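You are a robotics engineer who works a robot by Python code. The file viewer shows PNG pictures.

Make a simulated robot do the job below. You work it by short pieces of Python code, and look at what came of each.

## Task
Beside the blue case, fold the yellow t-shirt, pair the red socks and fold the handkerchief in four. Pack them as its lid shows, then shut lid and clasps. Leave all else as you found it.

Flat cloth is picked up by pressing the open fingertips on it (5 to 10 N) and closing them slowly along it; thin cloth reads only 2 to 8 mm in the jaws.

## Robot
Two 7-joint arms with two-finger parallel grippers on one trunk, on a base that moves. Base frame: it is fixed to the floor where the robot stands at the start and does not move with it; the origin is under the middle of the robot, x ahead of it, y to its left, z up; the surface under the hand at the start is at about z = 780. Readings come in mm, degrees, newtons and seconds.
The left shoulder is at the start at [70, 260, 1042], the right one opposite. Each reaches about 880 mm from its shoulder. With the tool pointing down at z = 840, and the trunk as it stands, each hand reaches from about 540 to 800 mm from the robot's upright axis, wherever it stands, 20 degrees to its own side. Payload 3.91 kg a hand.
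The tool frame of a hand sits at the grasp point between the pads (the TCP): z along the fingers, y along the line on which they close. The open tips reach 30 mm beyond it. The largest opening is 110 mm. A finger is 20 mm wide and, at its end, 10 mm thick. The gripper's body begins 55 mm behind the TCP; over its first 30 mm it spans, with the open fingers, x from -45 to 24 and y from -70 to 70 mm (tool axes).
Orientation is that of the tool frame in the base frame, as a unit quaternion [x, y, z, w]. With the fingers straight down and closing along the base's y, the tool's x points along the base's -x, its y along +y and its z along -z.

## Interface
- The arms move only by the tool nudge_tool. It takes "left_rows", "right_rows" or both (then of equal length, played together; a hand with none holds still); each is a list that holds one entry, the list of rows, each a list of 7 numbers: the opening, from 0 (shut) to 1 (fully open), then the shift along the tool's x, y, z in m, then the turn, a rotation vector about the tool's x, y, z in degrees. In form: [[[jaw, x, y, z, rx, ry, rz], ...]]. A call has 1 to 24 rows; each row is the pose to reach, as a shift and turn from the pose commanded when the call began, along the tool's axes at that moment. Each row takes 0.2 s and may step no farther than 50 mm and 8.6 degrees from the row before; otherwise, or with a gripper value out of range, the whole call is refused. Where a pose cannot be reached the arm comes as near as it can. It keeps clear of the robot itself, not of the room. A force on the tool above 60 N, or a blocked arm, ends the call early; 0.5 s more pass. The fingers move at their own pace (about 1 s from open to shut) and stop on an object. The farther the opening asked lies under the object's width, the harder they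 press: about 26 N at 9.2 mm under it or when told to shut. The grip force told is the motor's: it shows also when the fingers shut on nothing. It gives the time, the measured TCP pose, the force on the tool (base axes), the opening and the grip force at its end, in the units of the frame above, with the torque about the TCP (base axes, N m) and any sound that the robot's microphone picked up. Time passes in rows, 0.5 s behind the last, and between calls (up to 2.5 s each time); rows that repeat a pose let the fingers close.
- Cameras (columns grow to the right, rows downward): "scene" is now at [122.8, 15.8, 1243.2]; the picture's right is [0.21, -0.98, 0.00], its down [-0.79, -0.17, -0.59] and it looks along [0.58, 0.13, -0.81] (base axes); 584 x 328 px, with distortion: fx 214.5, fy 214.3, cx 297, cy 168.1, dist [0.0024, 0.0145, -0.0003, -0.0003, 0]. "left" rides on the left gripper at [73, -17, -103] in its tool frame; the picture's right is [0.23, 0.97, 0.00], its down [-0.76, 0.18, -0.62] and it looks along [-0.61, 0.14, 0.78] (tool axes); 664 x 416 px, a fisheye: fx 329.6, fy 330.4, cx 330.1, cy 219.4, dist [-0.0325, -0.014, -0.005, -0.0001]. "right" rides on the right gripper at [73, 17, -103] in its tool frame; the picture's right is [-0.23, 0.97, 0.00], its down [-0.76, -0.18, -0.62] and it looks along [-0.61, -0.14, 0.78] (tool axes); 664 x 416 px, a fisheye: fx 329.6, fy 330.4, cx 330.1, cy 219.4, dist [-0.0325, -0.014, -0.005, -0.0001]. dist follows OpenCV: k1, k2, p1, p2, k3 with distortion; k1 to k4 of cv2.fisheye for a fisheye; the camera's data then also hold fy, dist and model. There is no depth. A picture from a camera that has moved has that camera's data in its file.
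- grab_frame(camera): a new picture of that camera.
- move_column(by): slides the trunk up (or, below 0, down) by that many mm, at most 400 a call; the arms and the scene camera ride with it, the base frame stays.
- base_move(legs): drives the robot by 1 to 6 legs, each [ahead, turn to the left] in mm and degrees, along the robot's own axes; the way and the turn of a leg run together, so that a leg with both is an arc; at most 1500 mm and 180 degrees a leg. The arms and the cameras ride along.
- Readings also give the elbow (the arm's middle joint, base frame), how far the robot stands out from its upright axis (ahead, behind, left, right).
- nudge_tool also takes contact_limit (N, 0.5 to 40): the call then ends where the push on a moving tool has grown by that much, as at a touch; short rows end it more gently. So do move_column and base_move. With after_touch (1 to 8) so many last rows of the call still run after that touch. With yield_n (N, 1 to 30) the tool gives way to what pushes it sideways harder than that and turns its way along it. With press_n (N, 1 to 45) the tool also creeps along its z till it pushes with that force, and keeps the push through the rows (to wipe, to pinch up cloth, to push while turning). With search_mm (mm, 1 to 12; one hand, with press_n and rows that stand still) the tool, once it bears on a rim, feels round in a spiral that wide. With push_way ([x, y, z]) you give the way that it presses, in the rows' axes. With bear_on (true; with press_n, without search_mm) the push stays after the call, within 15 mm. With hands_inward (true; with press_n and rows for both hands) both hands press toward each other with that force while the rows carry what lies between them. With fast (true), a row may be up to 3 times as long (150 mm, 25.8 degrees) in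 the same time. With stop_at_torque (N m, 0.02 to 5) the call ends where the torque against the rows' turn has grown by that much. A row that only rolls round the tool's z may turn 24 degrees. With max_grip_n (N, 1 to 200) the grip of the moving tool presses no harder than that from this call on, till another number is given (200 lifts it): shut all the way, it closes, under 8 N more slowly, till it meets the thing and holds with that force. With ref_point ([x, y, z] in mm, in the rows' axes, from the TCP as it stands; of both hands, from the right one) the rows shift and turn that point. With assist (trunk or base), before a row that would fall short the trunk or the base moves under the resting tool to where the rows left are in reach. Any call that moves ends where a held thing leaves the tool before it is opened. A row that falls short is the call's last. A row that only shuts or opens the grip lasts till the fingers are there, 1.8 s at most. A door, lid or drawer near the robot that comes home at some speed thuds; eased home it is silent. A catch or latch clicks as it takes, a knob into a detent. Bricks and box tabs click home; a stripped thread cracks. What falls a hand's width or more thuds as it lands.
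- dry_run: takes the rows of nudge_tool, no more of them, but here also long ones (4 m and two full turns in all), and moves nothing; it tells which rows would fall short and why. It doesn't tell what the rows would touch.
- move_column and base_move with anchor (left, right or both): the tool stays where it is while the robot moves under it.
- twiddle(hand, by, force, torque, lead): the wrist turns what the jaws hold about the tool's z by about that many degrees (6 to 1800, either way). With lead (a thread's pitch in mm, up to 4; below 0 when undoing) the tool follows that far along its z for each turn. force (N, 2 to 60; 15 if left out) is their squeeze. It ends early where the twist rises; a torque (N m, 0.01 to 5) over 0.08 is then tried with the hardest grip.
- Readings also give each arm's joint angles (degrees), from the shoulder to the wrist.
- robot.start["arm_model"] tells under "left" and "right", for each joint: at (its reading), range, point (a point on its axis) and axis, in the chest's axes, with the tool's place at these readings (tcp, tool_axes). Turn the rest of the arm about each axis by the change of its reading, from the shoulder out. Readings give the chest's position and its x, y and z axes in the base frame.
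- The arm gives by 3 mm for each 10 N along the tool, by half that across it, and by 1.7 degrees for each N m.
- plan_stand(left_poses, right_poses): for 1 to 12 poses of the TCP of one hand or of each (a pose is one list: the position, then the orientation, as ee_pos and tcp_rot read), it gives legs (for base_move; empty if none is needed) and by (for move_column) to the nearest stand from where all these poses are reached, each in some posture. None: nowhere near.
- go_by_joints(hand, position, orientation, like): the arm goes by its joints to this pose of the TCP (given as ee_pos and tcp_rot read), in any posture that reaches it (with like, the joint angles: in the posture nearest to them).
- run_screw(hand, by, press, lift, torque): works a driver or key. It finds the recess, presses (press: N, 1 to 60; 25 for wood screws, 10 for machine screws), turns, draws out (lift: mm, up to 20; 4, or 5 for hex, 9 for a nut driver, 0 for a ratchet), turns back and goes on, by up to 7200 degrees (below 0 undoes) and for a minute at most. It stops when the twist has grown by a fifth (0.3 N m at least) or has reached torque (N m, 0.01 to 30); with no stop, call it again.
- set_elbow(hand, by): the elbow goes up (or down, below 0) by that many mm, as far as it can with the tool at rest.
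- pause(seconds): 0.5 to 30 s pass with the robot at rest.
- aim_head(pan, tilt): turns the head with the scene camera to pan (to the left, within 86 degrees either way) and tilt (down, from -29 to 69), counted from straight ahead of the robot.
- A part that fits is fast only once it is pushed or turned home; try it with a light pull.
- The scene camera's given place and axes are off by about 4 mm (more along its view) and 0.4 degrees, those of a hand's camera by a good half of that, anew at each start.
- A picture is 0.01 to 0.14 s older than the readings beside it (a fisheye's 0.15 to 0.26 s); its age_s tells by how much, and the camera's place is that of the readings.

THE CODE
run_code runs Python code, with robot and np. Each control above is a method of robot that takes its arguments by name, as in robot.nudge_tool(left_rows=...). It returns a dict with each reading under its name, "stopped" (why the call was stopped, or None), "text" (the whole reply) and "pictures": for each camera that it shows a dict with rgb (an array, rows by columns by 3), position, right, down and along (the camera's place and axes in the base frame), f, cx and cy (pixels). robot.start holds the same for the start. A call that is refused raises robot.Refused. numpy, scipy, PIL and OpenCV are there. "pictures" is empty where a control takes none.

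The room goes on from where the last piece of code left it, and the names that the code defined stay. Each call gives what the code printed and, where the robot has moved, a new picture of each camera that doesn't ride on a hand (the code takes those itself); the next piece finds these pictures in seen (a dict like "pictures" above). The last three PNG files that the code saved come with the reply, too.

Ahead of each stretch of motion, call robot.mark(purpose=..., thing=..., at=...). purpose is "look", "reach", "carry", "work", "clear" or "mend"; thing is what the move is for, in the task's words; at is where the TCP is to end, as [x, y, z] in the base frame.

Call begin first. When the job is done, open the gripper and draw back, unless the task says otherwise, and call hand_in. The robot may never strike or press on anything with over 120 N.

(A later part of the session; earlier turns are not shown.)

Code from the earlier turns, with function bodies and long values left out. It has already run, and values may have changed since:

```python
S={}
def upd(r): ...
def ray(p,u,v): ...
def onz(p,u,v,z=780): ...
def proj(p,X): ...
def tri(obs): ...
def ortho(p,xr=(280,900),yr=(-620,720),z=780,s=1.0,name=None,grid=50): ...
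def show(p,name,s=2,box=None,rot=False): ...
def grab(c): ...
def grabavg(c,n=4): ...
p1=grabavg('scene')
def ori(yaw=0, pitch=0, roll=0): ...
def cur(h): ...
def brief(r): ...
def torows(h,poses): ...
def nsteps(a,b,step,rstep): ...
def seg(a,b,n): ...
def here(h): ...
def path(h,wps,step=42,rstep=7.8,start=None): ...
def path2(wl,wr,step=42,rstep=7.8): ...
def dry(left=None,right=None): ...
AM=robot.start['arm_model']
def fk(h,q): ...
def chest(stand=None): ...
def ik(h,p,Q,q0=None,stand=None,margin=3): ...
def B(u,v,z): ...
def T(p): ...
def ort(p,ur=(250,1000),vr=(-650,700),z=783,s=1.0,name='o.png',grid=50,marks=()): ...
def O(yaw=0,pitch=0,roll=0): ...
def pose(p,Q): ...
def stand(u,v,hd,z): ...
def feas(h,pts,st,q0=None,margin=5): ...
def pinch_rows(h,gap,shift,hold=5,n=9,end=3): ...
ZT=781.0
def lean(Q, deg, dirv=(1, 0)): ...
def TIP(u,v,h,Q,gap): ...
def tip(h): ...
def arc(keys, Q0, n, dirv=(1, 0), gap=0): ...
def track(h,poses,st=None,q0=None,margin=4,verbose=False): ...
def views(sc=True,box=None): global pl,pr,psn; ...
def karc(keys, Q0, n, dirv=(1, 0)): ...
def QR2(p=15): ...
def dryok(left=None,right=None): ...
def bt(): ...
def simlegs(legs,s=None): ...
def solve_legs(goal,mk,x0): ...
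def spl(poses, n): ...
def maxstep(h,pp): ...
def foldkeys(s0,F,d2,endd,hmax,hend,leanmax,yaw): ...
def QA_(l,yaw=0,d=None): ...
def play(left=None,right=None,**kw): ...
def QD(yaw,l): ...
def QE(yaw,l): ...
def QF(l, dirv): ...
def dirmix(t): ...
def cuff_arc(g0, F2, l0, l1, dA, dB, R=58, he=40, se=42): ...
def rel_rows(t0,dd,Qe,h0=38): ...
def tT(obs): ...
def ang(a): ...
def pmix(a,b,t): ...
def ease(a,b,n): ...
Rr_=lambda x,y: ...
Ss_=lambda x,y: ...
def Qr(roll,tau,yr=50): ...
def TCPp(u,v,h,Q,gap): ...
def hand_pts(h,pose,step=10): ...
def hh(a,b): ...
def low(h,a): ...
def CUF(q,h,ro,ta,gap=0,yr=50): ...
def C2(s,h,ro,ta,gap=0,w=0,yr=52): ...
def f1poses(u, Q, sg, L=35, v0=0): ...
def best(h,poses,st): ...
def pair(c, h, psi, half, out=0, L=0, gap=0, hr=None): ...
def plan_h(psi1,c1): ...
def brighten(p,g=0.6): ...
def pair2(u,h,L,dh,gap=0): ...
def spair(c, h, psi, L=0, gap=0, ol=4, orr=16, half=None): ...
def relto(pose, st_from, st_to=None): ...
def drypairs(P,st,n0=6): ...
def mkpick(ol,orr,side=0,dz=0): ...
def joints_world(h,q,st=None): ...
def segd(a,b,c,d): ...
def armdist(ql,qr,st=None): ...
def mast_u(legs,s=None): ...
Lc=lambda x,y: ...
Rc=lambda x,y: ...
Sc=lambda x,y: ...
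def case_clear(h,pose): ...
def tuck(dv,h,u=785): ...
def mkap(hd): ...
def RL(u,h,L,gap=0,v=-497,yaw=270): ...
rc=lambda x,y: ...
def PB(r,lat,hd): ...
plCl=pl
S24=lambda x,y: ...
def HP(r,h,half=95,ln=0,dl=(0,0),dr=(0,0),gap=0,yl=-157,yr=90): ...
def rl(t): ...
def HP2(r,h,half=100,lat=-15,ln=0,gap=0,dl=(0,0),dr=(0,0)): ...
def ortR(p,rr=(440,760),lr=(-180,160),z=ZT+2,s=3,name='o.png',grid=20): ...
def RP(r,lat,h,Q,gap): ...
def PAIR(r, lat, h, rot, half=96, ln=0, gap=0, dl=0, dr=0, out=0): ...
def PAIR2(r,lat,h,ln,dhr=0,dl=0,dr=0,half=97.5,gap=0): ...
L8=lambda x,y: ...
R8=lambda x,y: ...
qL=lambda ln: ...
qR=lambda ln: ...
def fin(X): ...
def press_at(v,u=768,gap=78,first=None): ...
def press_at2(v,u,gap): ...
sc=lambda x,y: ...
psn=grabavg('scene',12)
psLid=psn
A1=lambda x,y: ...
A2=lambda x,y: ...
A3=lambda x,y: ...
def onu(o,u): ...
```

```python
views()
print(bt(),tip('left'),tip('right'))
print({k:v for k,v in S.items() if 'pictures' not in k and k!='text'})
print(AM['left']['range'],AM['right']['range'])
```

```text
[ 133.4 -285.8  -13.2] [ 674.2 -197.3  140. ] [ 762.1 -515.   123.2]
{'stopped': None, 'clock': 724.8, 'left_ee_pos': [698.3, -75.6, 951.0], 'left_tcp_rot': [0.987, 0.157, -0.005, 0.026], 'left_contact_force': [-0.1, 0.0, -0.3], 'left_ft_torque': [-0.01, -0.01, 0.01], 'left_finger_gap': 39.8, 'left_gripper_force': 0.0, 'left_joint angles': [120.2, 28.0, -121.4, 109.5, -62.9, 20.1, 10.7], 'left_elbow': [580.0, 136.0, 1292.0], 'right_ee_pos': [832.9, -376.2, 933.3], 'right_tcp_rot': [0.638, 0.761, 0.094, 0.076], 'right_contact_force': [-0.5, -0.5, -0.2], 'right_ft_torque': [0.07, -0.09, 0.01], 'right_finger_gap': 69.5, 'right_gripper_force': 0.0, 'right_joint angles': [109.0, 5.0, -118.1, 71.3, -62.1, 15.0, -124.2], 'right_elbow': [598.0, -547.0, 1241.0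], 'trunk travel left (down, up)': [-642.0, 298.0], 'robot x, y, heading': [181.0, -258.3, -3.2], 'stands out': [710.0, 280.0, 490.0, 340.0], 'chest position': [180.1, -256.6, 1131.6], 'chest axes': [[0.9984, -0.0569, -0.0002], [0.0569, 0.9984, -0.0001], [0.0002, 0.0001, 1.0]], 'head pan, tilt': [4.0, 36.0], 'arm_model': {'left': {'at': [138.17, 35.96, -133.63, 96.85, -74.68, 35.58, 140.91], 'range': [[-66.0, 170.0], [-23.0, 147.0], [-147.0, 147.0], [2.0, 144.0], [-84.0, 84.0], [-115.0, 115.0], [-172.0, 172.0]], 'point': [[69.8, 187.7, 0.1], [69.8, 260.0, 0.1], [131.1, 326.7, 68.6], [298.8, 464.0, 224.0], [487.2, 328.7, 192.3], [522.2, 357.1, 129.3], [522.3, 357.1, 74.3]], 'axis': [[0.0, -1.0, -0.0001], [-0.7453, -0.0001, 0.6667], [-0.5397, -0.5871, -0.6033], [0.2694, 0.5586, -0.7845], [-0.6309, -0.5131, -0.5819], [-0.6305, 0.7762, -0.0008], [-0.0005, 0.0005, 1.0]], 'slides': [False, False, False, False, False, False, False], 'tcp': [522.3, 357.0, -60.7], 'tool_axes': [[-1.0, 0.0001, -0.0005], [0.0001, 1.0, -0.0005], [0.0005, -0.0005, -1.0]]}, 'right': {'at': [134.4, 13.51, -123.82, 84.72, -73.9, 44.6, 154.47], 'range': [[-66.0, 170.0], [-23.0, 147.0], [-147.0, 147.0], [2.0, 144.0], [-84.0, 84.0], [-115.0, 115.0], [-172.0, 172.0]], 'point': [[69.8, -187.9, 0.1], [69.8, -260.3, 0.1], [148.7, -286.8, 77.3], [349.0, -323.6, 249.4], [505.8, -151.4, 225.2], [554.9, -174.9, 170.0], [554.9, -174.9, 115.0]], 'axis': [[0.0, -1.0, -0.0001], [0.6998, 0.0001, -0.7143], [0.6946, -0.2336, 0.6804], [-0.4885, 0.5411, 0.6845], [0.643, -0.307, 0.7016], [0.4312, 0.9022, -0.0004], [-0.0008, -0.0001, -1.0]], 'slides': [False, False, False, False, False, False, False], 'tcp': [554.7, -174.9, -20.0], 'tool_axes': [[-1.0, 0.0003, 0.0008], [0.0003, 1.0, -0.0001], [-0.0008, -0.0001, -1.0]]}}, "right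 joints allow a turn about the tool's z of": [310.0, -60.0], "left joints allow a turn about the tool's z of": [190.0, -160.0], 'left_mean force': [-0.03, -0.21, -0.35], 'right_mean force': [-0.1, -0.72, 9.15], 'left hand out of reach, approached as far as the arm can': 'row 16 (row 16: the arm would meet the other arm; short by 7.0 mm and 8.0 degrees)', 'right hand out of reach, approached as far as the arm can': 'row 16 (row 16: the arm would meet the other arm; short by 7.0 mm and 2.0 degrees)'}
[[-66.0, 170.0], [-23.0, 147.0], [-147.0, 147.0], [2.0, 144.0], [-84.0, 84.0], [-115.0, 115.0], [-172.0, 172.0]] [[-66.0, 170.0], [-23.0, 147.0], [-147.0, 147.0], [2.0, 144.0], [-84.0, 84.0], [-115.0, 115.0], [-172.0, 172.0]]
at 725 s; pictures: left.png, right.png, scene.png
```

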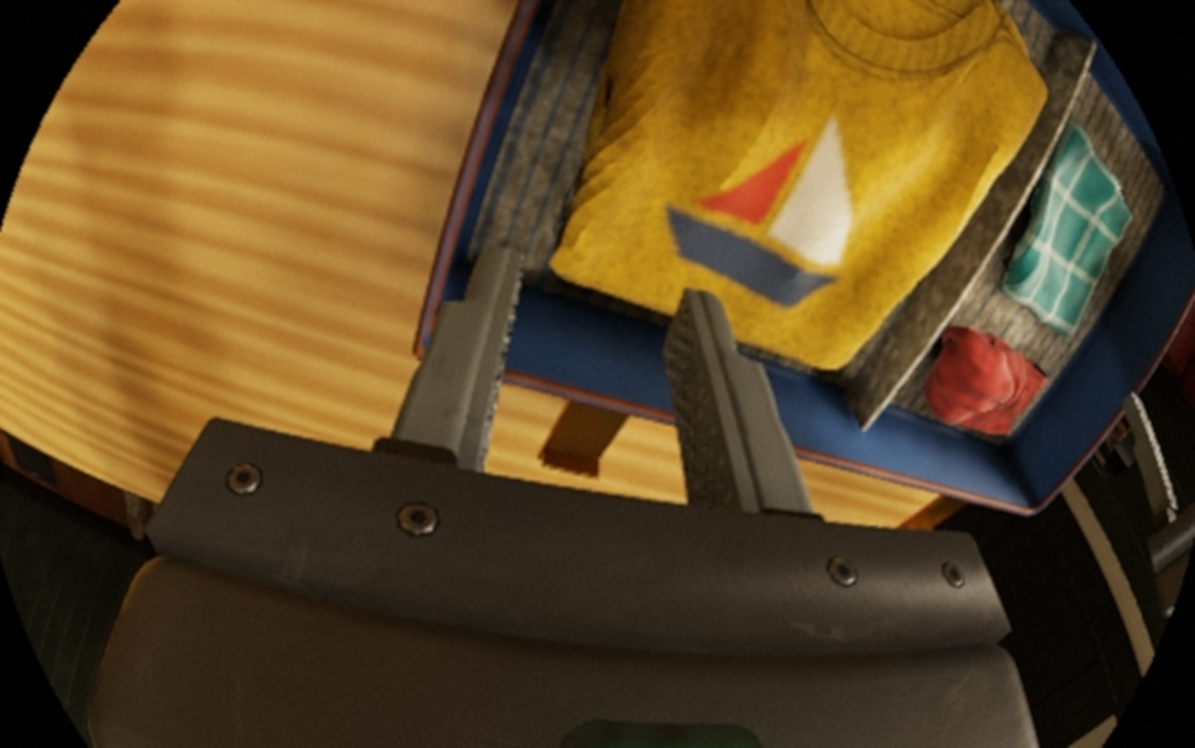

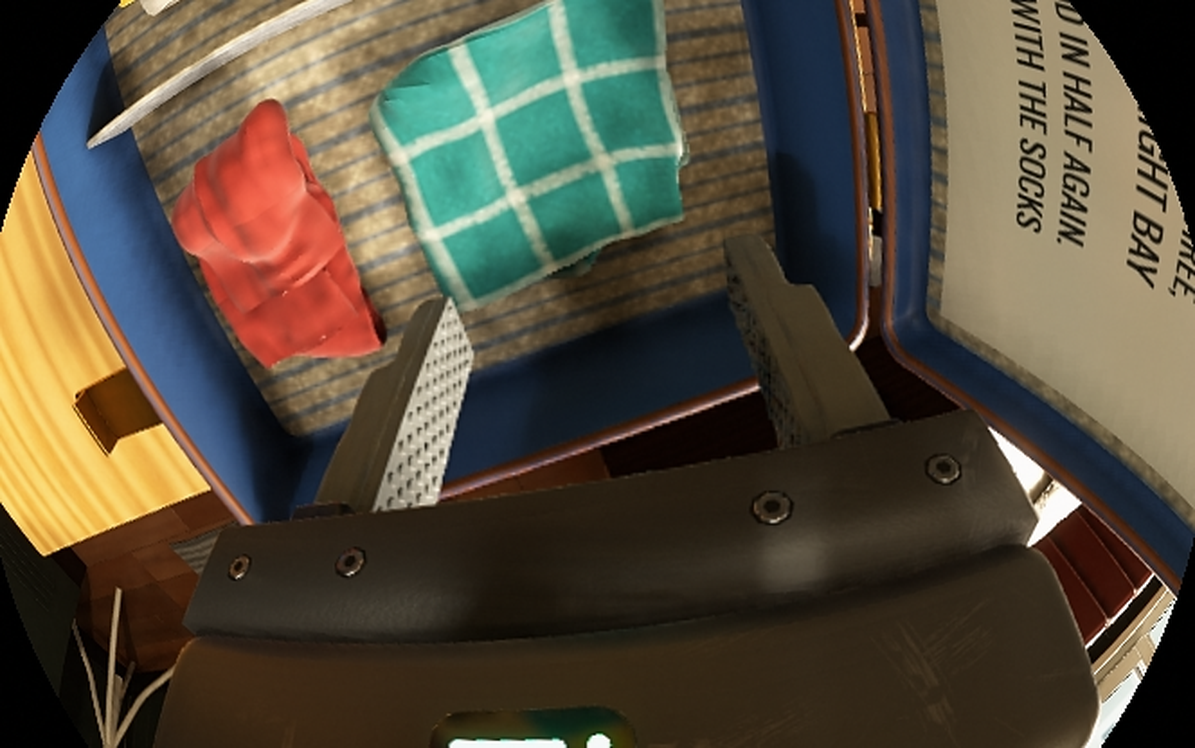

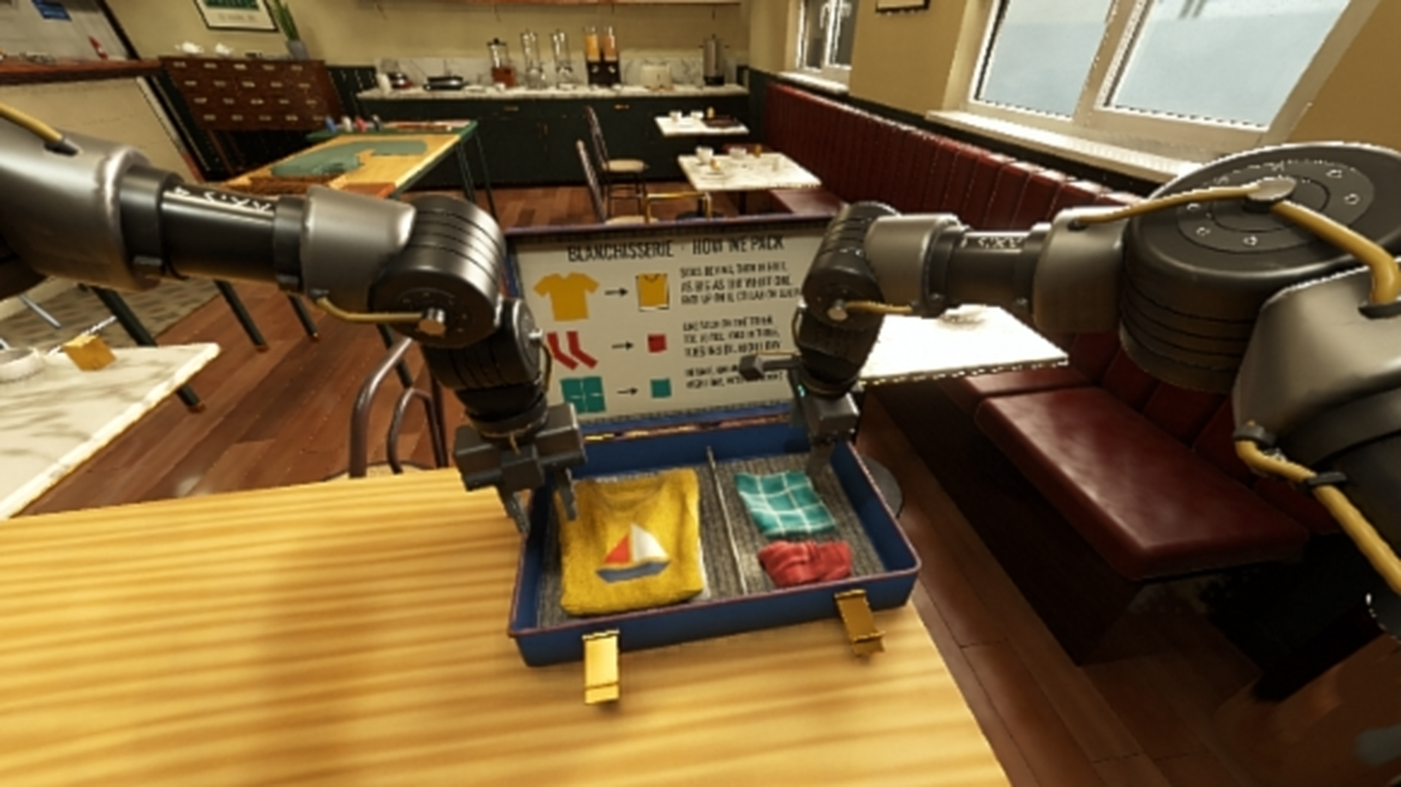

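```python
psn=grabavg('scene',8)
show(psn,'a.png',9,box=(205,68,360,115))
show(psn,'b.png',7,box=(205,225,395,305))
show(plCl,'c.png',2)
```

```text
at 725 s; pictures: a.png, b.png, c.png
```

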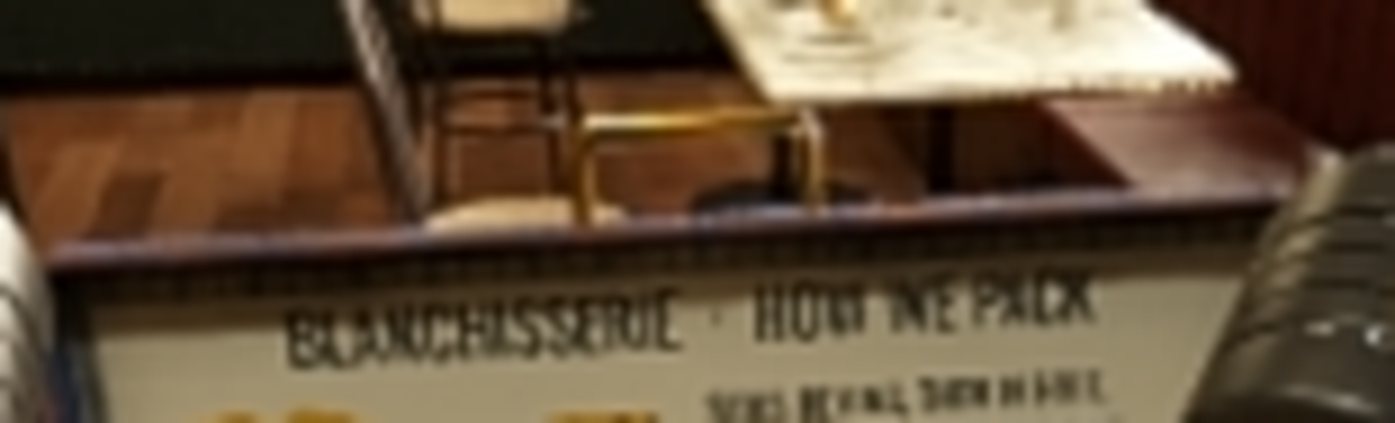

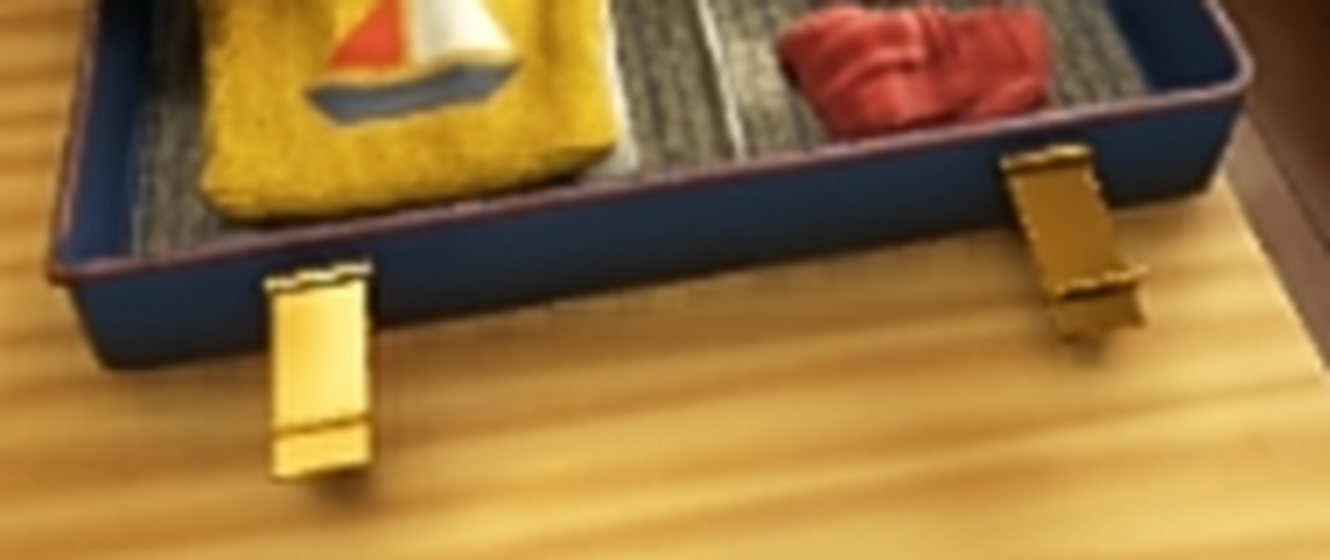

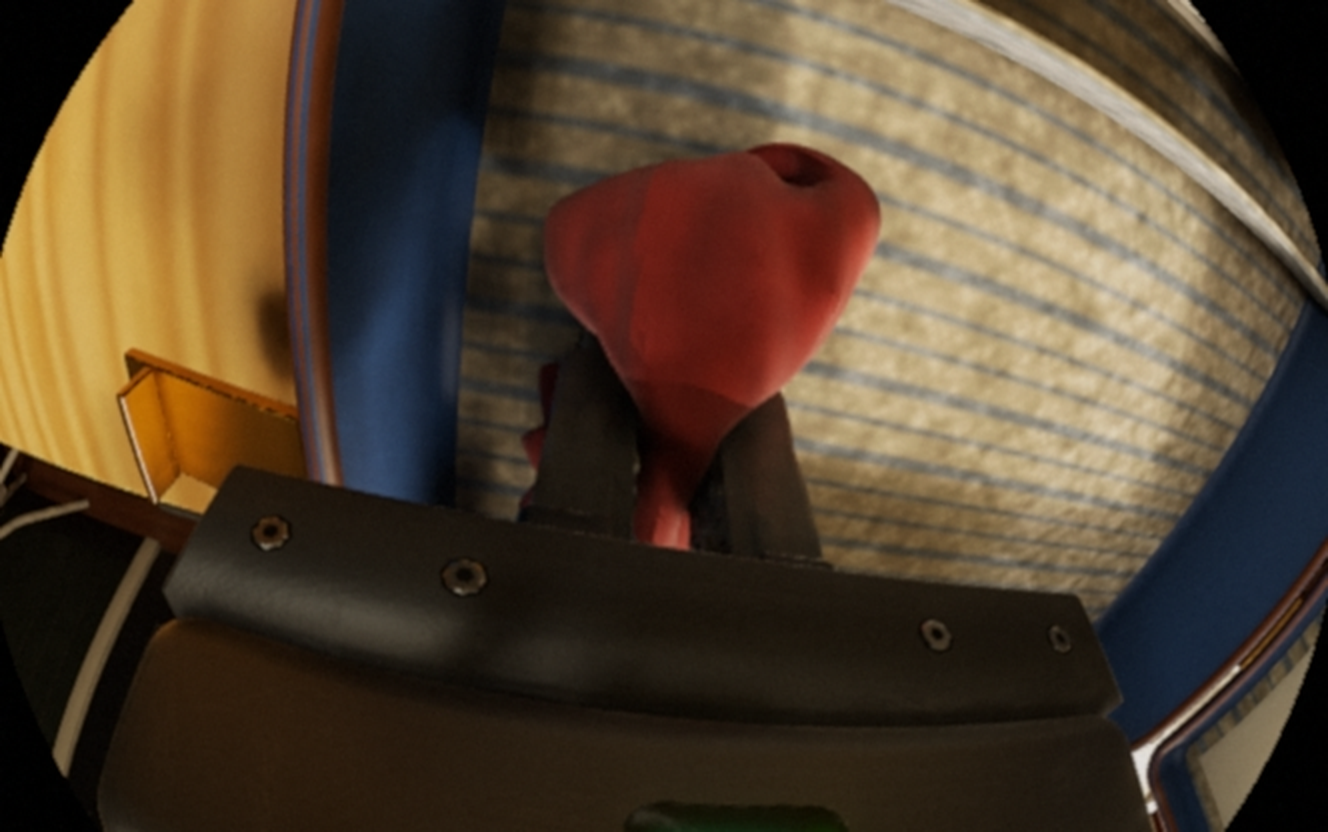

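```python
HU,HH_,RB,VB=892,80,333,-378
def barp(phi,r=None): 
    r=r or RB
    return HU-r*np.cos(np.radians(phi)),HH_+r*np.sin(np.radians(phi))
def lidpose(phi,L,yaw,gap=0,deep=13,r=None,v=None):
    Q=lean(O(yaw,0),L,(-1,0)); u,h=barp(phi,r)
    return (B(u,VB if v is None else v,ZT+h)-(30-deep)*Q.apply([0,0,1]),Q,gap/110)
def arc(L0,L1,yaw,n=6,p0=104,p1=2):
    return [lidpose(p0+(p1-p0)*t,L0+(L1-L0)*t,yaw) for t in np.linspace(0,1,n)]
import time
t0=time.time()
b=bt()
for h,yaws in (('left',(-90,)),('right',(270,90))):
  for yaw in yaws:
    for hd in ((-13.2,-25) if h=='left' else (5,20)):
      for z in (1131,1280):
        for L0,L1 in ((25,45),(45,45),(60,60)):
            st=stand(b[0],b[1],hd,z)
            e=best(h,arc(L0,L1,yaw),st)
            print(h,yaw,hd,z,L0,L1,e[1],np.round(e[2]))
print(time.time()-t0)
```

```text
left -90 -13.2 1131 25 45 [101, 6, 0, 0, 0, 49] [ 114.  -19. -119.  124.  -80.  -20.  155.]
left -90 -13.2 1131 45 45 [31, 0, 0, 0, 0, 49] [ 114.  -19. -119.  124.  -80.  -20.  155.]
left -90 -13.2 1131 60 60 [0, 0, 0, 0, 63, 117] [ 115.  -19. -123.  125.  -80.  -27.  156.]
left -90 -13.2 1280 25 45 [60, 0, 0, 0, 22, 59] [  88.  -19. -131.  107.  -80.  -40.  147.]
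left -90 -13.2 1280 45 45 [0, 0, 0, 0, 40, 59] [  88.  -19. -131.  107.  -80.  -40.  147.]
left -90 -13.2 1280 60 60 [0, 0, 0, 44, 106, 122] [  85.  -19. -136.  104.  -80.  -50.  146.]
left -90 -25 1131 25 45 [59, 0, 0, 0, 0, 40] [ 117.  -19. -125.  130.  -80.  -13.  168.]
left -90 -25 1131 45 45 [0, 0, 0, 0, 0, 40] [ 117.  -19. -125.  130.  -80.  -13.  168.]
left -90 -25 1131 60 60 [0, 0, 0, 0, 50, 109] [ 118.  -19. -128.  131.  -80.  -17.  168.]
left -90 -25 1280 25 45 [11, 0, 0, 0, 12, 50] [  92.  -19. -140.  115.  -80.  -33.  167.]
left -90 -25 1280 45 45 [0, 0, 0, 0, 28, 50] [  92.  -19. -140.  115.  -80.  -33.  167.]
left -90 -25 1280 60 60 [0, 0, 0, 31, 98, 121] [  91.  -19. -143.  113.  -80.  -37.  166.]
right 270 5 1131 25 45 [73, 0, 0, 0, 31, 47] [ 115.  -19. -133.  140.  -80.  -32.  -14.]
right 270 5 1131 45 45 [0, 0, 0, 0, 41, 47] [ 115.  -19. -133.  140.  -80.  -32.  -14.]
right 270 5 1131 60 60 [0, 0, 59, 86, 87, 66] [   8.  -11.  -13.  140.  -77. -111.  168.]
right 270 5 1280 25 45 [29, 0, 0, 0, 2, 50] [  90.  -13. -143.  126.  -80.  -51.  -25.]
right 270 5 1280 45 45 [0, 0, 0, 0, 16, 50] [  90.  -13. -143.  126.  -80.  -51.  -25.]
right 270 5 1280 60 60 [0, 0, 0, 1, 43, 116] [ -4.  -5.  -4. 138. -80. -95. 168.]
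right 270 20 1131 25 45 [24, 0, 0, 11, 109, 116] [ 113.  -19. -142.  140.  -75.  -22.   -3.]
right 270 20 1131 45 45 [0, 0, 0, 38, 119, 116] [ 113.  -19. -142.  140.  -75.  -22.   -3.]
right 270 20 1131 60 60 [0, 34, 94, 143, 145, 140] [   6.   -3.   -2.  140.  -71. -111.  168.]
right 270 20 1280 25 45 [0, 0, 0, 41, 77, 97] [  89.    4. -143.  134.  -80.  -52.  -21.]
right 270 20 1280 45 45 [0, 32, 73, 81, 61, 48] [ -9. -10.  13. 140. -80. -98. 168.]
right 270 20 1280 60 60 [0, 0, 11, 66, 108, 119] [ -8.  -6.  12. 140. -80. -95. 168.]
right 90 5 1131 25 45 [73, 0, 0, 0, 31, 47] [ 115.  -19. -133.  140.  -80.  -32.  166.]
right 90 5 1131 45 45 [0, 0, 0, 0, 41, 47] [ 115.  -19. -133.  140.  -80.  -32.  166.]
right 90 5 1131 60 60 [0, 0, 0, 7, 78, 105] [ 115.  -19. -138.  140.  -80.  -40.  167.]
right 90 5 1280 25 45 [30, 0, 0, 0, 2, 50] [  90.  -13. -143.  125.  -80.  -51.  155.]
right 90 5 1280 45 45 [0, 0, 0, 0, 16, 50] [  90.  -13. -143.  125.  -80.  -51.  155.]
right 90 5 1280 60 60 [0, 0, 0, 18, 87, 121] [  84.   -3. -143.  121.  -80.  -71.  144.]
right 90 20 1131 25 45 [24, 0, 0, 11, 109, 120] [ 118.  -17. -143.  140.  -67.  -21.  168.]
right 90 20 1131 45 45 [0, 0, 0, 38, 119, 120] [ 118.  -17. -143.  140.  -67.  -21.  168.]
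right 90 20 1131 60 60 [0, 0, 0, 86, 150, 164] [ 117.  -18. -143.  140.  -74.  -23.  168.]
right 90 20 1280 25 45 [0, 0, 0, 41, 78, 97] [  89.    4. -143.  134.  -80.  -52.  159.]
right 90 20 1280 45 45 [0, 0, 0, 62, 88, 97] [  89.    4. -143.  134.  -80.  -52.  159.]
right 90 20 1280 60 60 [0, 0, 6, 95, 143, 44] [   6.   31.  -42.  136.  -80. -111.   53.]
26.69201397895813
at 725 s; pictures: none, as the robot has not moved
```

```python
def lidpose(phi,L,yaw,P=0,gap=0,deep=13,r=None,v=None):
    Q=lean(O(yaw,P),L,(-1,0)); u,h=barp(phi,r)
    return (B(u,VB if v is None else v,ZT+h)-(30-deep)*Q.apply([0,0,1]),Q,gap/110)
def arc(L0,L1,yaw,P0=0,P1=0,n=6,p0=104,p1=2):
    return [lidpose(p0+(p1-p0)*t,L0+(L1-L0)*t,yaw,P0+(P1-P0)*t) for t in np.linspace(0,1,n)]
t0=time.time()
ql=S['left_joint angles']
for u0 in (133,90,50):
  for z in (1131,1230,1330):
    for L0,L1 in ((45,45),(60,45),(60,60)):
      for P0,P1 in ((0,20),(20,20),(30,30)):
        vv=-286+(133-u0)*np.tan(np.radians(13.2))
        st=stand(u0,vv,-13.2,z)
        e,q=track('left',arc(L0,L1,-90,P0,P1),st,ql)
        if max(e)<25: print(u0,z,L0,L1,P0,P1,e,np.round(q))
print(time.time()-t0)
```

```text
133 1131 45 45 20 20 [0, 0, 0, 0, 0, 20] [ 113.  -19. -125.  134.  -80.  -44.  164.]
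133 1131 45 45 30 30 [0, 0, 0, 0, 2, 12] [ 111.  -19. -131.  138.  -80.  -59.  168.]
133 1131 60 45 0 20 [0, 0, 0, 0, 0, 20] [ 113.  -19. -125.  134.  -80.  -44.  164.]
133 1131 60 45 20 20 [0, 0, 0, 0, 0, 20] [ 113.  -19. -125.  134.  -80.  -44.  164.]
133 1131 60 45 30 30 [0, 0, 0, 0, 7, 12] [ 111.  -19. -131.  138.  -80.  -59.  168.]
133 1230 45 45 30 30 [0, 0, 0, 0, 0, 11] [  93.  -19. -141.  126.  -80.  -71.  163.]
133 1230 60 45 30 30 [0, 0, 0, 0, 3, 11] [  93.  -19. -141.  126.  -80.  -71.  163.]
133 1330 45 45 0 20 [0, 0, 0, 0, 14, 4] [  77.  -19. -142.  107.  -80.  -67.  153.]
133 1330 45 45 20 20 [0, 0, 0, 0, 8, 4] [  77.  -19. -142.  107.  -80.  -67.  153.]
133 1330 45 45 30 30 [0, 0, 0, 0, 0, 10] [  79.   -8. -143.  112.  -41.  -80.  113.]
133 1330 60 45 20 20 [0, 0, 0, 0, 20, 4] [  77.  -19. -142.  107.  -80.  -67.  153.]
133 1330 60 45 30 30 [0, 0, 0, 0, 0, 10] [  79.   -8. -143.  112.  -41.  -80.  112.]
133 1330 60 60 30 30 [0, 0, 0, 0, 0, 0] [  71.   -7. -143.  107.  -44.  -96.  105.]
90 1131 45 45 20 20 [24, 0, 0, 0, 0, 0] [ 109.  -14. -124.  128.  -80.  -46.  154.]
90 1131 45 45 30 30 [10, 0, 0, 0, 0, 0] [ 114.  -12. -135.  131.  -56.  -60.  142.]
90 1131 60 45 20 20 [0, 0, 0, 0, 0, 0] [ 110.  -14. -125.  128.  -79.  -46.  154.]
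90 1131 60 45 30 30 [0, 0, 0, 0, 0, 0] [ 105.   -5. -124.  131.  -73.  -60.  141.]
90 1230 45 45 20 20 [0, 0, 0, 0, 0, 0] [  97.  -19. -138.  118.  -73.  -56.  152.]
90 1230 45 45 30 30 [0, 0, 0, 0, 0, 0] [  95.   -5. -137.  121.  -46.  -70.  118.]
90 1230 60 45 0 20 [0, 0, 0, 16, 0, 0] [ 43.  19. -81. 120.  -6. -90.   7.]
90 1230 60 45 20 20 [0, 0, 0, 0, 0, 0] [  94.  -15. -133.  117.  -78.  -58.  150.]
90 1230 60 45 30 30 [0, 0, 0, 0, 0, 0] [  93.   -3. -135.  121.  -47.  -70.  115.]
90 1230 60 60 30 30 [0, 0, 0, 0, 18, 0] [  70.    7. -113.  118.  -69.  -93.   99.]
90 1330 45 45 20 20 [0, 0, 0, 0, 0, 0] [  82.  -13. -141.  103.  -58.  -65.  129.]
90 1330 45 45 30 30 [0, 0, 0, 0, 0, 0] [  75.    7. -143.  107.   19.  -70.   46.]
90 1330 60 45 0 20 [0, 0, 0, 0, 0, 0] [  82.  -15. -143.  103.  -58.  -65.  131.]
90 1330 60 45 20 20 [0, 0, 0, 0, 0, 0] [  82.  -15. -143.  103.  -58.  -65.  131.]
90 1330 60 45 30 30 [0, 0, 0, 0, 0, 0] [  75.    7. -143.  107.   19.  -70.   46.]
90 1330 60 60 30 30 [0, 0, 0, 0, 0, 7] [  70.  -13. -143.   98.  -80.  -90.  142.]
50 1131 60 45 20 20 [22, 0, 0, 0, 0, 0] [ 115.  -13. -133.  121.  -58.  -45.  138.]
50 1131 60 45 30 30 [13, 0, 0, 0, 0, 0] [ 117.   -8. -141.  125.  -33.  -55.  119.]
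50 1131 60 60 20 20 [22, 0, 0, 0, 0, 23] [ 109.  -19. -134.  121.  -80.  -55.  154.]
50 1131 60 60 30 30 [13, 0, 0, 0, 0, 6] [ 107.  -19. -140.  124.  -80.  -68.  159.]
50 1230 60 45 0 20 [23, 0, 0, 0, 0, 0] [ 40.  17. -75. 114.   4. -85.  -9.]
50 1230 60 45 20 20 [2, 0, 0, 0, 0, 0] [ 100.  -14. -139.  112.  -56.  -54.  132.]
50 1230 60 45 30 30 [0, 0, 0, 0, 0, 0] [  94.    3. -136.  115.  -25.  -64.   90.]
50 1230 60 60 0 20 [23, 0, 0, 0, 0, 0] [  73.   11. -120.  113.   -4.  -90.   40.]
50 1230 60 60 20 20 [2, 0, 0, 0, 3, 21] [  91.  -19. -141.  108.  -80.  -65.  149.]
50 1230 60 60 30 30 [0, 0, 0, 0, 0, 0] [  88.   -9. -138.  112.  -68.  -81.  131.]
50 1330 60 45 0 20 [22, 0, 0, 0, 0, 0] [ 44.  18. -95. 100.  19. -72.  -4.]
50 1330 60 45 20 20 [0, 0, 0, 0, 0, 0] [  84.  -10. -143.   99.  -42.  -61.  112.]
50 1330 60 45 30 30 [0, 0, 0, 0, 0, 0] [  79.    5. -143.  102.    7.  -63.   60.]
50 1330 60 60 0 20 [22, 0, 0, 0, 0, 0] [  70.    1. -142.   97.   20.  -84.   39.]
50 1330 60 60 20 20 [0, 0, 0, 0, 4, 0] [  75.  -16. -143.   91.  -70.  -76.  132.]
50 1330 60 60 30 30 [0, 0, 0, 0, 0, 0] [  63.    7. -143.   94.   62.  -67.   -2.]
23.098763942718506
at 725 s; pictures: none, as the robot has not moved
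```

```python
CL={'left':(583,-241,62),'right':(585,-518,61)}
def clpose(h,a,L,yaw,P=0,r=46):
    # upper edge of shut fingertips on a circle round the clasp hinge; a = angle above level (0 = pointing to robot)
    Q=lean(O(yaw,P),L,(-1,0)); cu,cv,ch=CL[h]
    e=np.array([cu-r*np.cos(np.radians(a)),ch+r*np.sin(np.radians(a))])
    n=np.array([np.cos(np.radians(L)),np.sin(np.radians(L))])
    t=e-10*n
    return TIP(t[0],cv,t[1],Q,0)
t0=time.time()
qr=S['right_joint angles']
for u0 in (90,50):
  vv=-286+(133-u0)*np.tan(np.radians(13.2))
  for z in (1131,1200,1280):
    st=stand(u0,vv,-13.2,z)
    for L in (40,55):
      for P in (0,15,30):
        e,q=track('left',[clpose('left',a,L,-90,P) for a in (90,30,-30)],st,ql)
        e2,q2=track('right',[clpose('right',a,L,270,-P) for a in (90,30,-30)],st,qr)
        print(u0,z,L,P,e,np.round(q),e2,np.round(q2))
print(time.time()-t0)
```

```text
90 1131 40 0 [0, 24, 21] [ 111.  -19. -138.  138.  -74.  -34.  168.] [0, 0, 0] [ 102.   13. -129.  134.  -64.  -53.  -76.]
90 1131 40 15 [31, 60, 37] [ 106.  -13. -143.  140.  -75.  -55.  166.] [0, 0, 0] [  89.   41. -113.  132.  -36.  -47. -130.]
90 1131 40 30 [34, 62, 29] [  82.   42. -126.  140.   -0.  -67.   39.] [0, 0, 0] [  85.   51. -114.  127.  -16.  -25. -153.]
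90 1131 55 0 [49, 83, 89] [ 108.  -19. -140.  135.  -80.  -37.  168.] [0, 20, 22] [  99.   -1. -143.  134.  -80.  -74.  -43.]
90 1131 55 15 [38, 55, 18] [  77.   23. -130.  140.   -0. -107.   44.] [0, 0, 12] [  18.   24.  -17.  135.  -80.  -58. -168.]
90 1131 55 30 [41, 60, 22] [-11.  17. -25. 140.   0. -62. -59.] [0, 10, 29] [  95.   44. -143.  127.   19.  -31. -168.]
90 1200 40 0 [0, 22, 20] [  97.  -19. -143.  129.  -80.  -40.  168.] [0, 0, 0] [  91.   16. -130.  126.  -54.  -61.  -91.]
90 1200 40 15 [1, 27, 25] [  92.   -5. -143.  135.  -80.  -65.  160.] [0, 0, 0] [  79.   41. -119.  125.  -17.  -48. -149.]
90 1200 40 30 [0, 11, 0] [ 41.  48. -96. 136.  22. -66.  -8.] [0, 0, 0] [  76.   49. -118.  119.   -5.  -24. -163.]
90 1200 55 0 [16, 28, 23] [  61.   24. -117.  129.   -1. -111.   34.] [0, 0, 0] [  88.   12. -141.  126.  -43.  -84.  -93.]
90 1200 55 15 [0, 0, 0] [  67.   25. -123.  133.  -26. -104.   62.] [1, 26, 38] [  85.   33. -143.  124.   23.  -55. -168.]
90 1200 55 30 [0, 1, 0] [-17.  16. -24. 133.   3. -51. -64.] [9, 36, 47] [  86.   40. -143.  118.   22.  -27. -168.]
90 1280 40 0 [3, 26, 27] [  83.  -11. -143.  116.  -80.  -49.  155.] [0, 0, 0] [  82.   18. -138.  115.  -25.  -64. -118.]
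90 1280 40 15 [0, 21, 9] [  78.   -1. -143.  122.  -80.  -74.  150.] [0, 0, 0] [  71.   37. -126.  114.    3.  -45. -163.]
90 1280 40 30 [0, 0, 0] [  43.   43. -112.  123.   38.  -55.  -12.] [0, 0, 0] [  72.   42. -130.  108.   11.  -21. -168.]
90 1280 55 0 [0, 9, 0] [  59.   17. -127.  116.   -1. -108.   45.] [4, 28, 34] [  73.   22. -143.  113.   28.  -74. -168.]
90 1280 55 15 [0, 0, 0] [  67.   15. -136.  119.  -34. -100.   85.] [20, 45, 51] [  75.   30. -143.  111.   27.  -49. -168.]
90 1280 55 30 [0, 0, 0] [  27.   39. -104.  118.   62.  -42.  -46.] [27, 53, 57] [  74.   35. -143.  103.   29.  -21. -168.]
50 1131 40 0 [0, 0, 0] [ 107.  -13. -136.  133.  -80.  -36.  163.] [0, 0, 0] [ 100.   20. -124.  126.  -56.  -49.  -94.]
50 1131 40 15 [0, 17, 0] [ 107.   -7. -143.  139.  -70.  -58.  156.] [0, 0, 0] [  92.   39. -117.  125.  -30.  -40. -134.]
50 1131 40 30 [0, 18, 0] [  94.   36. -136.  138.   -5.  -65.   54.] [0, 0, 0] [  87.   48. -115.  119.  -16.  -19. -152.]
50 1131 55 0 [18, 51, 57] [ 107.  -19. -143.  131.  -80.  -39.  168.] [0, 0, 0] [ 100.   12. -138.  129.  -51.  -73.  -84.]
50 1131 55 15 [23, 55, 63] [ 103.   -7. -143.  136.  -80.  -63.  159.] [0, 0, 2] [  93.   36. -143.  127.   22.  -52. -168.]
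50 1131 55 30 [1, 22, 0] [  3.  29. -39. 138.   8. -66. -48.] [0, 0, 10] [  94.   42. -143.  120.   21.  -26. -168.]
50 1200 40 0 [0, 0, 0] [  97.  -15. -143.  124.  -79.  -42.  161.] [0, 0, 0] [  91.   21. -127.  119.  -44.  -55. -108.]
50 1200 40 15 [0, 0, 0] [  94.   -2. -142.  130.  -74.  -65.  149.] [0, 0, 0] [  83.   38. -121.  118.  -16.  -41. -147.]
50 1200 40 30 [0, 0, 0] [  62.   46. -111.  130.    7.  -62.   19.] [0, 0, 0] [  78.   46. -118.  112.   -7.  -19. -160.]
50 1200 55 0 [0, 15, 0] [  58.   25. -108.  124.   -4. -110.   28.] [0, 0, 3] [  83.   25. -143.  120.   27.  -73. -168.]
50 1200 55 15 [0, 0, 0] [  72.   25. -124.  128.  -23.  -96.   61.] [0, 8, 19] [  85.   33. -143.  118.   25.  -49. -168.]
50 1200 55 30 [0, 0, 0] [ 30.  41. -91. 128.  53. -54. -48.] [0, 16, 26] [  85.   38. -143.  111.   25.  -23. -168.]
50 1280 40 0 [0, 2, 1] [  83.  -10. -143.  111.  -80.  -51.  152.] [0, 0, 0] [  82.   20. -135.  109.  -22.  -57. -125.]
50 1280 40 15 [0, 0, 0] [  83.    7. -143.  118.  -46.  -71.  112.] [0, 0, 0] [  75.   35. -127.  108.   -1.  -39. -157.]
50 1280 40 30 [0, 0, 0] [  56.   41. -119.  118.   27.  -53.    6.] [0, 0, 0] [  70.   41. -121.  101.    3.  -15. -166.]
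50 1280 55 0 [0, 0, 0] [  55.   21. -115.  112.  -15. -102.   46.] [0, 9, 14] [  73.   22. -143.  107.   29.  -68. -168.]
50 1280 55 15 [0, 0, 0] [  74.   11. -143.  115.  -27.  -92.   85.] [0, 25, 30] [  75.   29. -143.  105.   28.  -44. -168.]
50 1280 55 30 [0, 0, 0] [  38.   38. -112.  113.   58.  -45.  -33.] [4, 30, 32] [  74.   33. -143.   97.   32.  -17. -168.]
8.071587800979614
at 725 s; pictures: none, as the robot has not moved
```

```python
t0=time.time()
rg=np.array(AM['left']['range'])
def trk(h,poses,st,q0,margin=8):
    q=q0;out=[];qs=[]
    for p,Q,_ in poses:
        q,e,er=ik(h,p,Q,q0=q,stand=st,margin=margin);out.append(round(e+4*er));qs.append(np.round(q))
    return out,qs
for u0 in (70,50,30):
  vv=-286+(133-u0)*np.tan(np.radians(13.2))
  for z in (1160,1220):
    st=stand(u0,vv,-13.2,z)
    for L0,L1,P in ((60,45,20),(70,45,20),(70,40,10)):
        e,qs=trk('left',arc(L0,L1,90,-P,-P),st,[120,20,-121,80,-62,20,-40])
        print(u0,z,L0,L1,P,e,qs[0],qs[-1])
    for L,P in ((40,0),(40,15),(35,10)):
        e,qs=trk('left',[clpose('left',a,L,90,-P) for a in (90,30,-30)],st,qs[-1])
        e2,q2=trk('right',[clpose('right',a,L,270,-P) for a in (90,30,-30)],st,qr)
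        print('    clasp',L,P,e,qs[-1],e2,q2[-1])
print(time.time()-t0)
```

```text
70 1160 60 45 20 [0, 0, 0, 0, 0, 0] [ 112.   -5. -139.   27.  -27.   15. -115.] [ 109.  -15. -132.  122.  -67.  -49.  -35.]
70 1160 70 45 20 [0, 0, 0, 0, 0, 0] [ 114.   -1. -139.   43.  -21.   -4. -114.] [ 109.  -15. -132.  122.  -67.  -49.  -35.]
70 1160 70 40 10 [0, 0, 0, 0, 0, 0] [ 112.   -8. -139.   33.  -33.   -3. -113.] [ 110.  -15. -126.  117.  -70.  -33.  -37.]
    clasp 40 0 [0, 15, 17] [ 105.  -15. -139.  132.  -76.  -37.  -17.] [0, 0, 0] [  97.   18. -127.  127.  -57.  -55.  -91.]
    clasp 40 15 [21, 46, 22] [  99.   -2. -139.  136.  -76.  -60.  -27.] [0, 0, 0] [  87.   40. -118.  126.  -26.  -44. -139.]
    clasp 35 10 [4, 31, 6] [ 103.   -6. -139.  136.  -71.  -50.  -26.] [0, 0, 0] [  93.   33. -120.  125.  -40.  -43. -120.]
70 1220 60 45 20 [0, 0, 0, 0, 0, 0] [ 109.   -3. -139.   36.  -23.    6. -113.] [  99.  -15. -136.  116.  -66.  -55.  -38.]
70 1220 70 45 20 [0, 0, 0, 0, 0, 0] [ 110.    0. -139.   47.  -18.  -10. -115.] [  99.  -15. -136.  116.  -66.  -55.  -38.]
70 1220 70 40 10 [0, 0, 0, 0, 0, 0] [ 109.   -6. -139.   39.  -31.  -11. -112.] [  99.  -15. -129.  111.  -72.  -40.  -40.]
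    clasp 40 0 [0, 22, 32] [  94.   -9. -139.  123.  -76.  -43.  -28.] [0, 0, 0] [  88.   20. -129.  120.  -43.  -60. -107.]
    clasp 40 15 [0, 18, 13] [  88.    2. -139.  129.  -76.  -68.  -35.] [0, 0, 0] [  79.   39. -122.  119.  -12.  -45. -152.]
    clasp 35 10 [0, 0, 0] [  92.   -3. -139.  129.  -76.  -57.  -30.] [0, 0, 0] [  85.   33. -123.  119.  -28.  -46. -132.]
50 1160 60 45 20 [16, 0, 0, 0, 0, 0] [ 106.   -9. -139.   12.  -26.   21. -119.] [ 111.  -13. -135.  119.  -58.  -48.  -43.]
50 1160 70 45 20 [0, 0, 0, 0, 0, 0] [ 109.   -5. -139.   28.  -21.    4. -118.] [ 112.  -15. -137.  119.  -56.  -47.  -42.]
50 1160 70 40 10 [8, 0, 0, 0, 0, 0] [ 104.  -13. -139.   11.  -32.    6. -122.] [ 112.  -15. -130.  114.  -63.  -32.  -42.]
    clasp 40 0 [0, 0, 8] [ 104.  -13. -139.  129.  -76.  -38.  -21.] [0, 0, 0] [  96.   20. -125.  123.  -52.  -52.  -99.]
    clasp 40 15 [0, 25, 3] [ 100.   -1. -139.  135.  -76.  -61.  -28.] [0, 0, 0] [  88.   39. -119.  122.  -25.  -41. -140.]
    clasp 35 10 [0, 10, 0] [ 105.   -2. -139.  133.  -65.  -49.  -36.] [0, 0, 0] [  94.   33. -120.  121.  -38.  -40. -123.]
50 1220 60 45 20 [5, 0, 0, 0, 0, 0] [ 101.   -9. -139.   12.  -24.   18. -120.] [ 101.  -14. -139.  113.  -56.  -53.  -46.]
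50 1220 70 45 20 [0, 0, 0, 0, 0, 0] [ 106.   -3. -139.   34.  -18.   -3. -117.] [ 101.  -14. -139.  113.  -56.  -53.  -46.]
50 1220 70 40 10 [0, 0, 0, 0, 0, 0] [ 101.  -12. -139.   17.  -30.   -1. -119.] [ 101.  -15. -133.  108.  -65.  -38.  -45.]
    clasp 40 0 [0, 13, 21] [  94.   -8. -139.  121.  -76.  -44.  -31.] [0, 0, 0] [  88.   21. -129.  117.  -39.  -56. -113.]
    clasp 40 15 [0, 3, 0] [  89.    2. -139.  127.  -74.  -67.  -38.] [0, 0, 0] [  81.   38. -123.  116.  -12.  -41. -150.]
    clasp 35 10 [0, 0, 0] [  92.    3. -136.  126.  -70.  -56.  -43.] [0, 0, 0] [  86.   32. -123.  115.  -27.  -42. -133.]
30 1160 60 45 20 [39, 0, 0, 0, 0, 0] [ 105.   -9. -139.   12.  -24.   20. -119.] [ 111.  -11. -136.  116.  -52.  -46.  -50.]
30 1160 70 45 20 [15, 0, 0, 0, 0, 0] [ 102.   -9. -139.   11.  -20.   12. -122.] [ 111.  -11. -136.  116.  -53.  -46.  -50.]
30 1160 70 40 10 [30, 0, 0, 0, 0, 0] [ 103.  -12. -139.   11.  -29.    5. -122.] [ 110.  -12. -130.  110.  -62.  -31.  -48.]
    clasp 40 0 [0, 0, 0] [ 104.  -11. -139.  126.  -75.  -39.  -26.] [0, 0, 0] [  96.   22. -125.  119.  -49.  -49. -105.]
    clasp 40 15 [0, 4, 0] [ 101.    3. -139.  132.  -65.  -59.  -42.] [0, 0, 0] [  89.   38. -119.  118.  -24.  -38. -140.]
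    clasp 35 10 [0, 0, 0] [ 104.    3. -136.  130.  -63.  -48.  -46.] [0, 0, 0] [  94.   32. -120.  117.  -36.  -36. -125.]
30 1220 60 45 20 [28, 0, 0, 0, 0, 0] [ 100.   -9. -139.   11.  -22.   17. -119.] [ 101.  -11. -139.  110.  -50.  -52.  -55.]
30 1220 70 45 20 [7, 0, 0, 0, 0, 0] [  97.   -9. -139.   11.  -17.    8. -122.] [ 101.  -11. -138.  110.  -51.  -52.  -55.]
30 1220 70 40 10 [22, 0, 0, 0, 0, 0] [  98.  -13. -139.   11.  -27.    2. -122.] [ 101.  -13. -133.  105.  -61.  -37.  -51.]
    clasp 40 0 [0, 2, 8] [  93.   -7. -139.  118.  -76.  -45.  -33.] [0, 0, 0] [  89.   22. -129.  113.  -36.  -53. -117.]
    clasp 40 15 [0, 0, 0] [  91.    7. -139.  124.  -58.  -65.  -57.] [0, 0, 0] [  82.   37. -123.  112.  -13.  -38. -149.]
    clasp 35 10 [0, 0, 0] [  94.    4. -138.  122.  -60.  -54.  -53.] [0, 0, 0] [  87.   31. -124.  112.  -26.  -39. -134.]
9.971628904342651
at 725 s; pictures: none, as the robot has not moved
```

```python
def longrows(h,poses):
    # dry-run rows allow long steps; keep turns unambiguous by adding mid poses
    return poses
def dry(left=None,right=None):
    a={}
    if left: a['left_rows']=[torows('left',left)]
    if right: a['right_rows']=[torows('right',right)]
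    return robot.dry_run(**a)['text']
b=bt()
for back,dz in ((65,0),(80,0),(65,70),(80,70)):
    st=(b[0]-back*np.cos(np.radians(b[2])),b[1]-back*np.sin(np.radians(b[2])),b[2])
    def rl(p): 
        q=relto(p,st); return (q[0]-np.array([0,0,dz]),q[1],q[2])
    Lp=[TIP(700,-220,330,lean(O(135,-10),35,(-1,0)),30)]+arc(65,45,90,-20,-20,n=8)+[clpose('left',a,38,90,-10,r) for a,r in ((0,100),(-35,55),(0,46),(45,46),(90,46))]
    Rp=[TIP(520,-540,150,lean(O(270,0),30,(-1,0)),0)]+[clpose('right',-10,42,270,-8,95)]*8+[clpose('right',a,42,270,-8,r) for a,r in ((0,100),(-35,55),(0,46),(45,46),(90,46))]
    print(back,dz,dryok([rl(p) for p in Lp],[rl(p) for p in Rp]))
```

```text
65 0 (False, "left hand would fall short: row 10, 11 (row 10: the arm would meet the robot's body; short by 57.0 mm and 4.0 degrees; another posture of the arm reaches the last pose; w")
80 0 (False, 'left hand would fall short: row 10 (row 10: joint 2, 4 at its end (1 is at the shoulder); short by 38.0 mm and 3.0 degrees; another posture of the arm reaches the last po')
65 70 (False, 'left hand would fall short: row 10, 11 (row 10: joint 2, 5 at its end (1 is at the shoulder); short by 64.0 mm and 4.0 degrees; another posture of the arm reaches the las')
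80 70 (False, 'left hand would fall short: row 10 (row 10: joint 2, 3, 5 at its end (1 is at the shoulder); short by 32.0 mm and 2.0 degrees; another posture of the arm reaches the last')
at 725 s; pictures: scene
```

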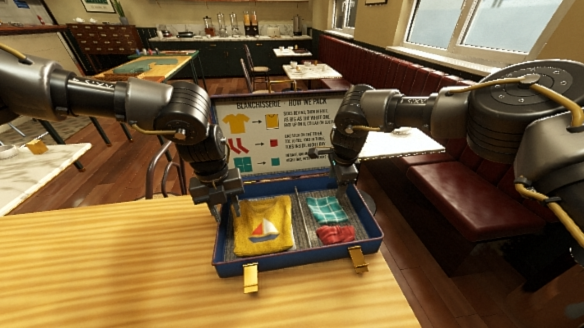

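```python
for back,dz in ((78,0),(78,60)):
    st=(b[0]-back*np.cos(np.radians(b[2])),b[1]-back*np.sin(np.radians(b[2])),b[2])
    def rl(p): 
        q=relto(p,st); return (q[0]-np.array([0,0,dz]),q[1],q[2])
    for L0,p0 in ((60,104),(60,108),(70,108),(80,108)):
        Lp=[TIP(700,-220,330,lean(O(135,-10),35,(-1,0)),30)]+arc(L0,45,90,-20,-20,n=8,p0=p0)+[clpose('left',a,38,90,-10,r) for a,r in ((-35,62),(-35,55),(0,46),(45,46),(90,46))]
        print(back,dz,L0,p0,dryok([rl(p) for p in Lp],None))
```

```text
78 0 60 104 (False, 'left hand would fall short: row 2 (row 2: joint 3 at its end (1 is at the shoulder); short by 13.0 mm and 2.0 degrees; another posture of the arm reaches the last pose; w')
78 0 60 108 (False, 'left hand would fall short: row 2 (row 2: joint 3 at its end (1 is at the shoulder); short by 34.0 mm and 5.0 degrees; another posture of the arm reaches the last pose; w')
78 0 70 108 (False, 'left hand would fall short: row 2 (row 2: joint 3 at its end (1 is at the shoulder); short by 10.0 mm and 2.0 degrees; another posture of the arm reaches the last pose; w')
78 0 80 108 (True, '')
78 60 60 104 (True, '')
78 60 60 108 (False, 'left hand would fall short: row 2 (row 2: joint 3 at its end (1 is at the shoulder); short by 21.0 mm and 3.0 degrees; another posture of the arm reaches the last pose; w')
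78 60 70 108 (True, '')
78 60 80 108 (True, '')
at 725 s; pictures: scene
```

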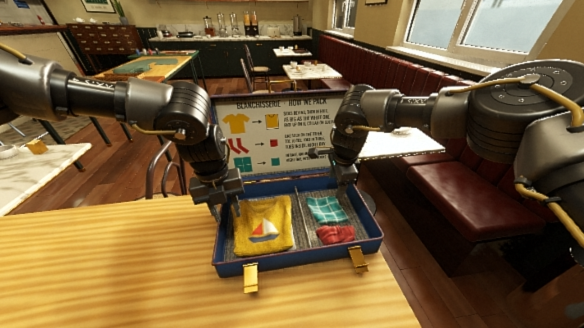

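```python
d=np.r_[-74*ang(bt()[2]),0]
robot.mark(purpose='clear',thing='blue case',at=[float(x) for x in cur('left')[0]+B(*d)+[0,0,60]])
r=upd(robot.move_column(by=60));brief(r)
r=upd(robot.base_move(legs=[[-74,0]]));brief(r)
print(bt(),tip('left'),tip('right'),S['chest position'])
psL2=grabavg('scene',6);show(psL2,'scene.png',2.4)
```

```text
t=726.1 stopped=None
 left p=[698.4, -75.4, 1009.8] q=[0.987, 0.157, -0.005, 0.026] F=[0.0, -0.2, -0.2] gap=39.8 grip=0.0 J=[120.3, 28.0, -121.4, 109.5, -62.8, 20.1, 10.7]
 right p=[832.8, -375.8, 993.0] q=[0.638, 0.761, 0.093, 0.076] F=[-0.2, -0.4, -0.2] gap=69.5 grip=0.0 J=[108.8, 5.0, -117.3, 71.1, -62.8, 14.7, -124.5]
t=727.8 stopped=None
 left p=[627.0, -71.5, 1009.1] q=[0.987, 0.157, -0.006, 0.026] F=[0.2, -0.4, -0.5] gap=39.8 grip=0.1 J=[120.3, 28.0, -121.4, 109.5, -62.8, 20.2, 10.7]
 right p=[761.3, -372.1, 991.8] q=[0.638, 0.76, 0.093, 0.076] F=[-0.1, -0.5, -0.3] gap=69.5 grip=0.1 J=[108.8, 5.1, -117.3, 71.2, -62.8, 14.7, -124.5]
[  61.8 -267.3  -13.2] [ 604.7 -180.8  198.1] [ 692.3 -498.6  181.7] [109.3, -252.5, 1190.4]
at 728 s; pictures: scene, scene.png
```

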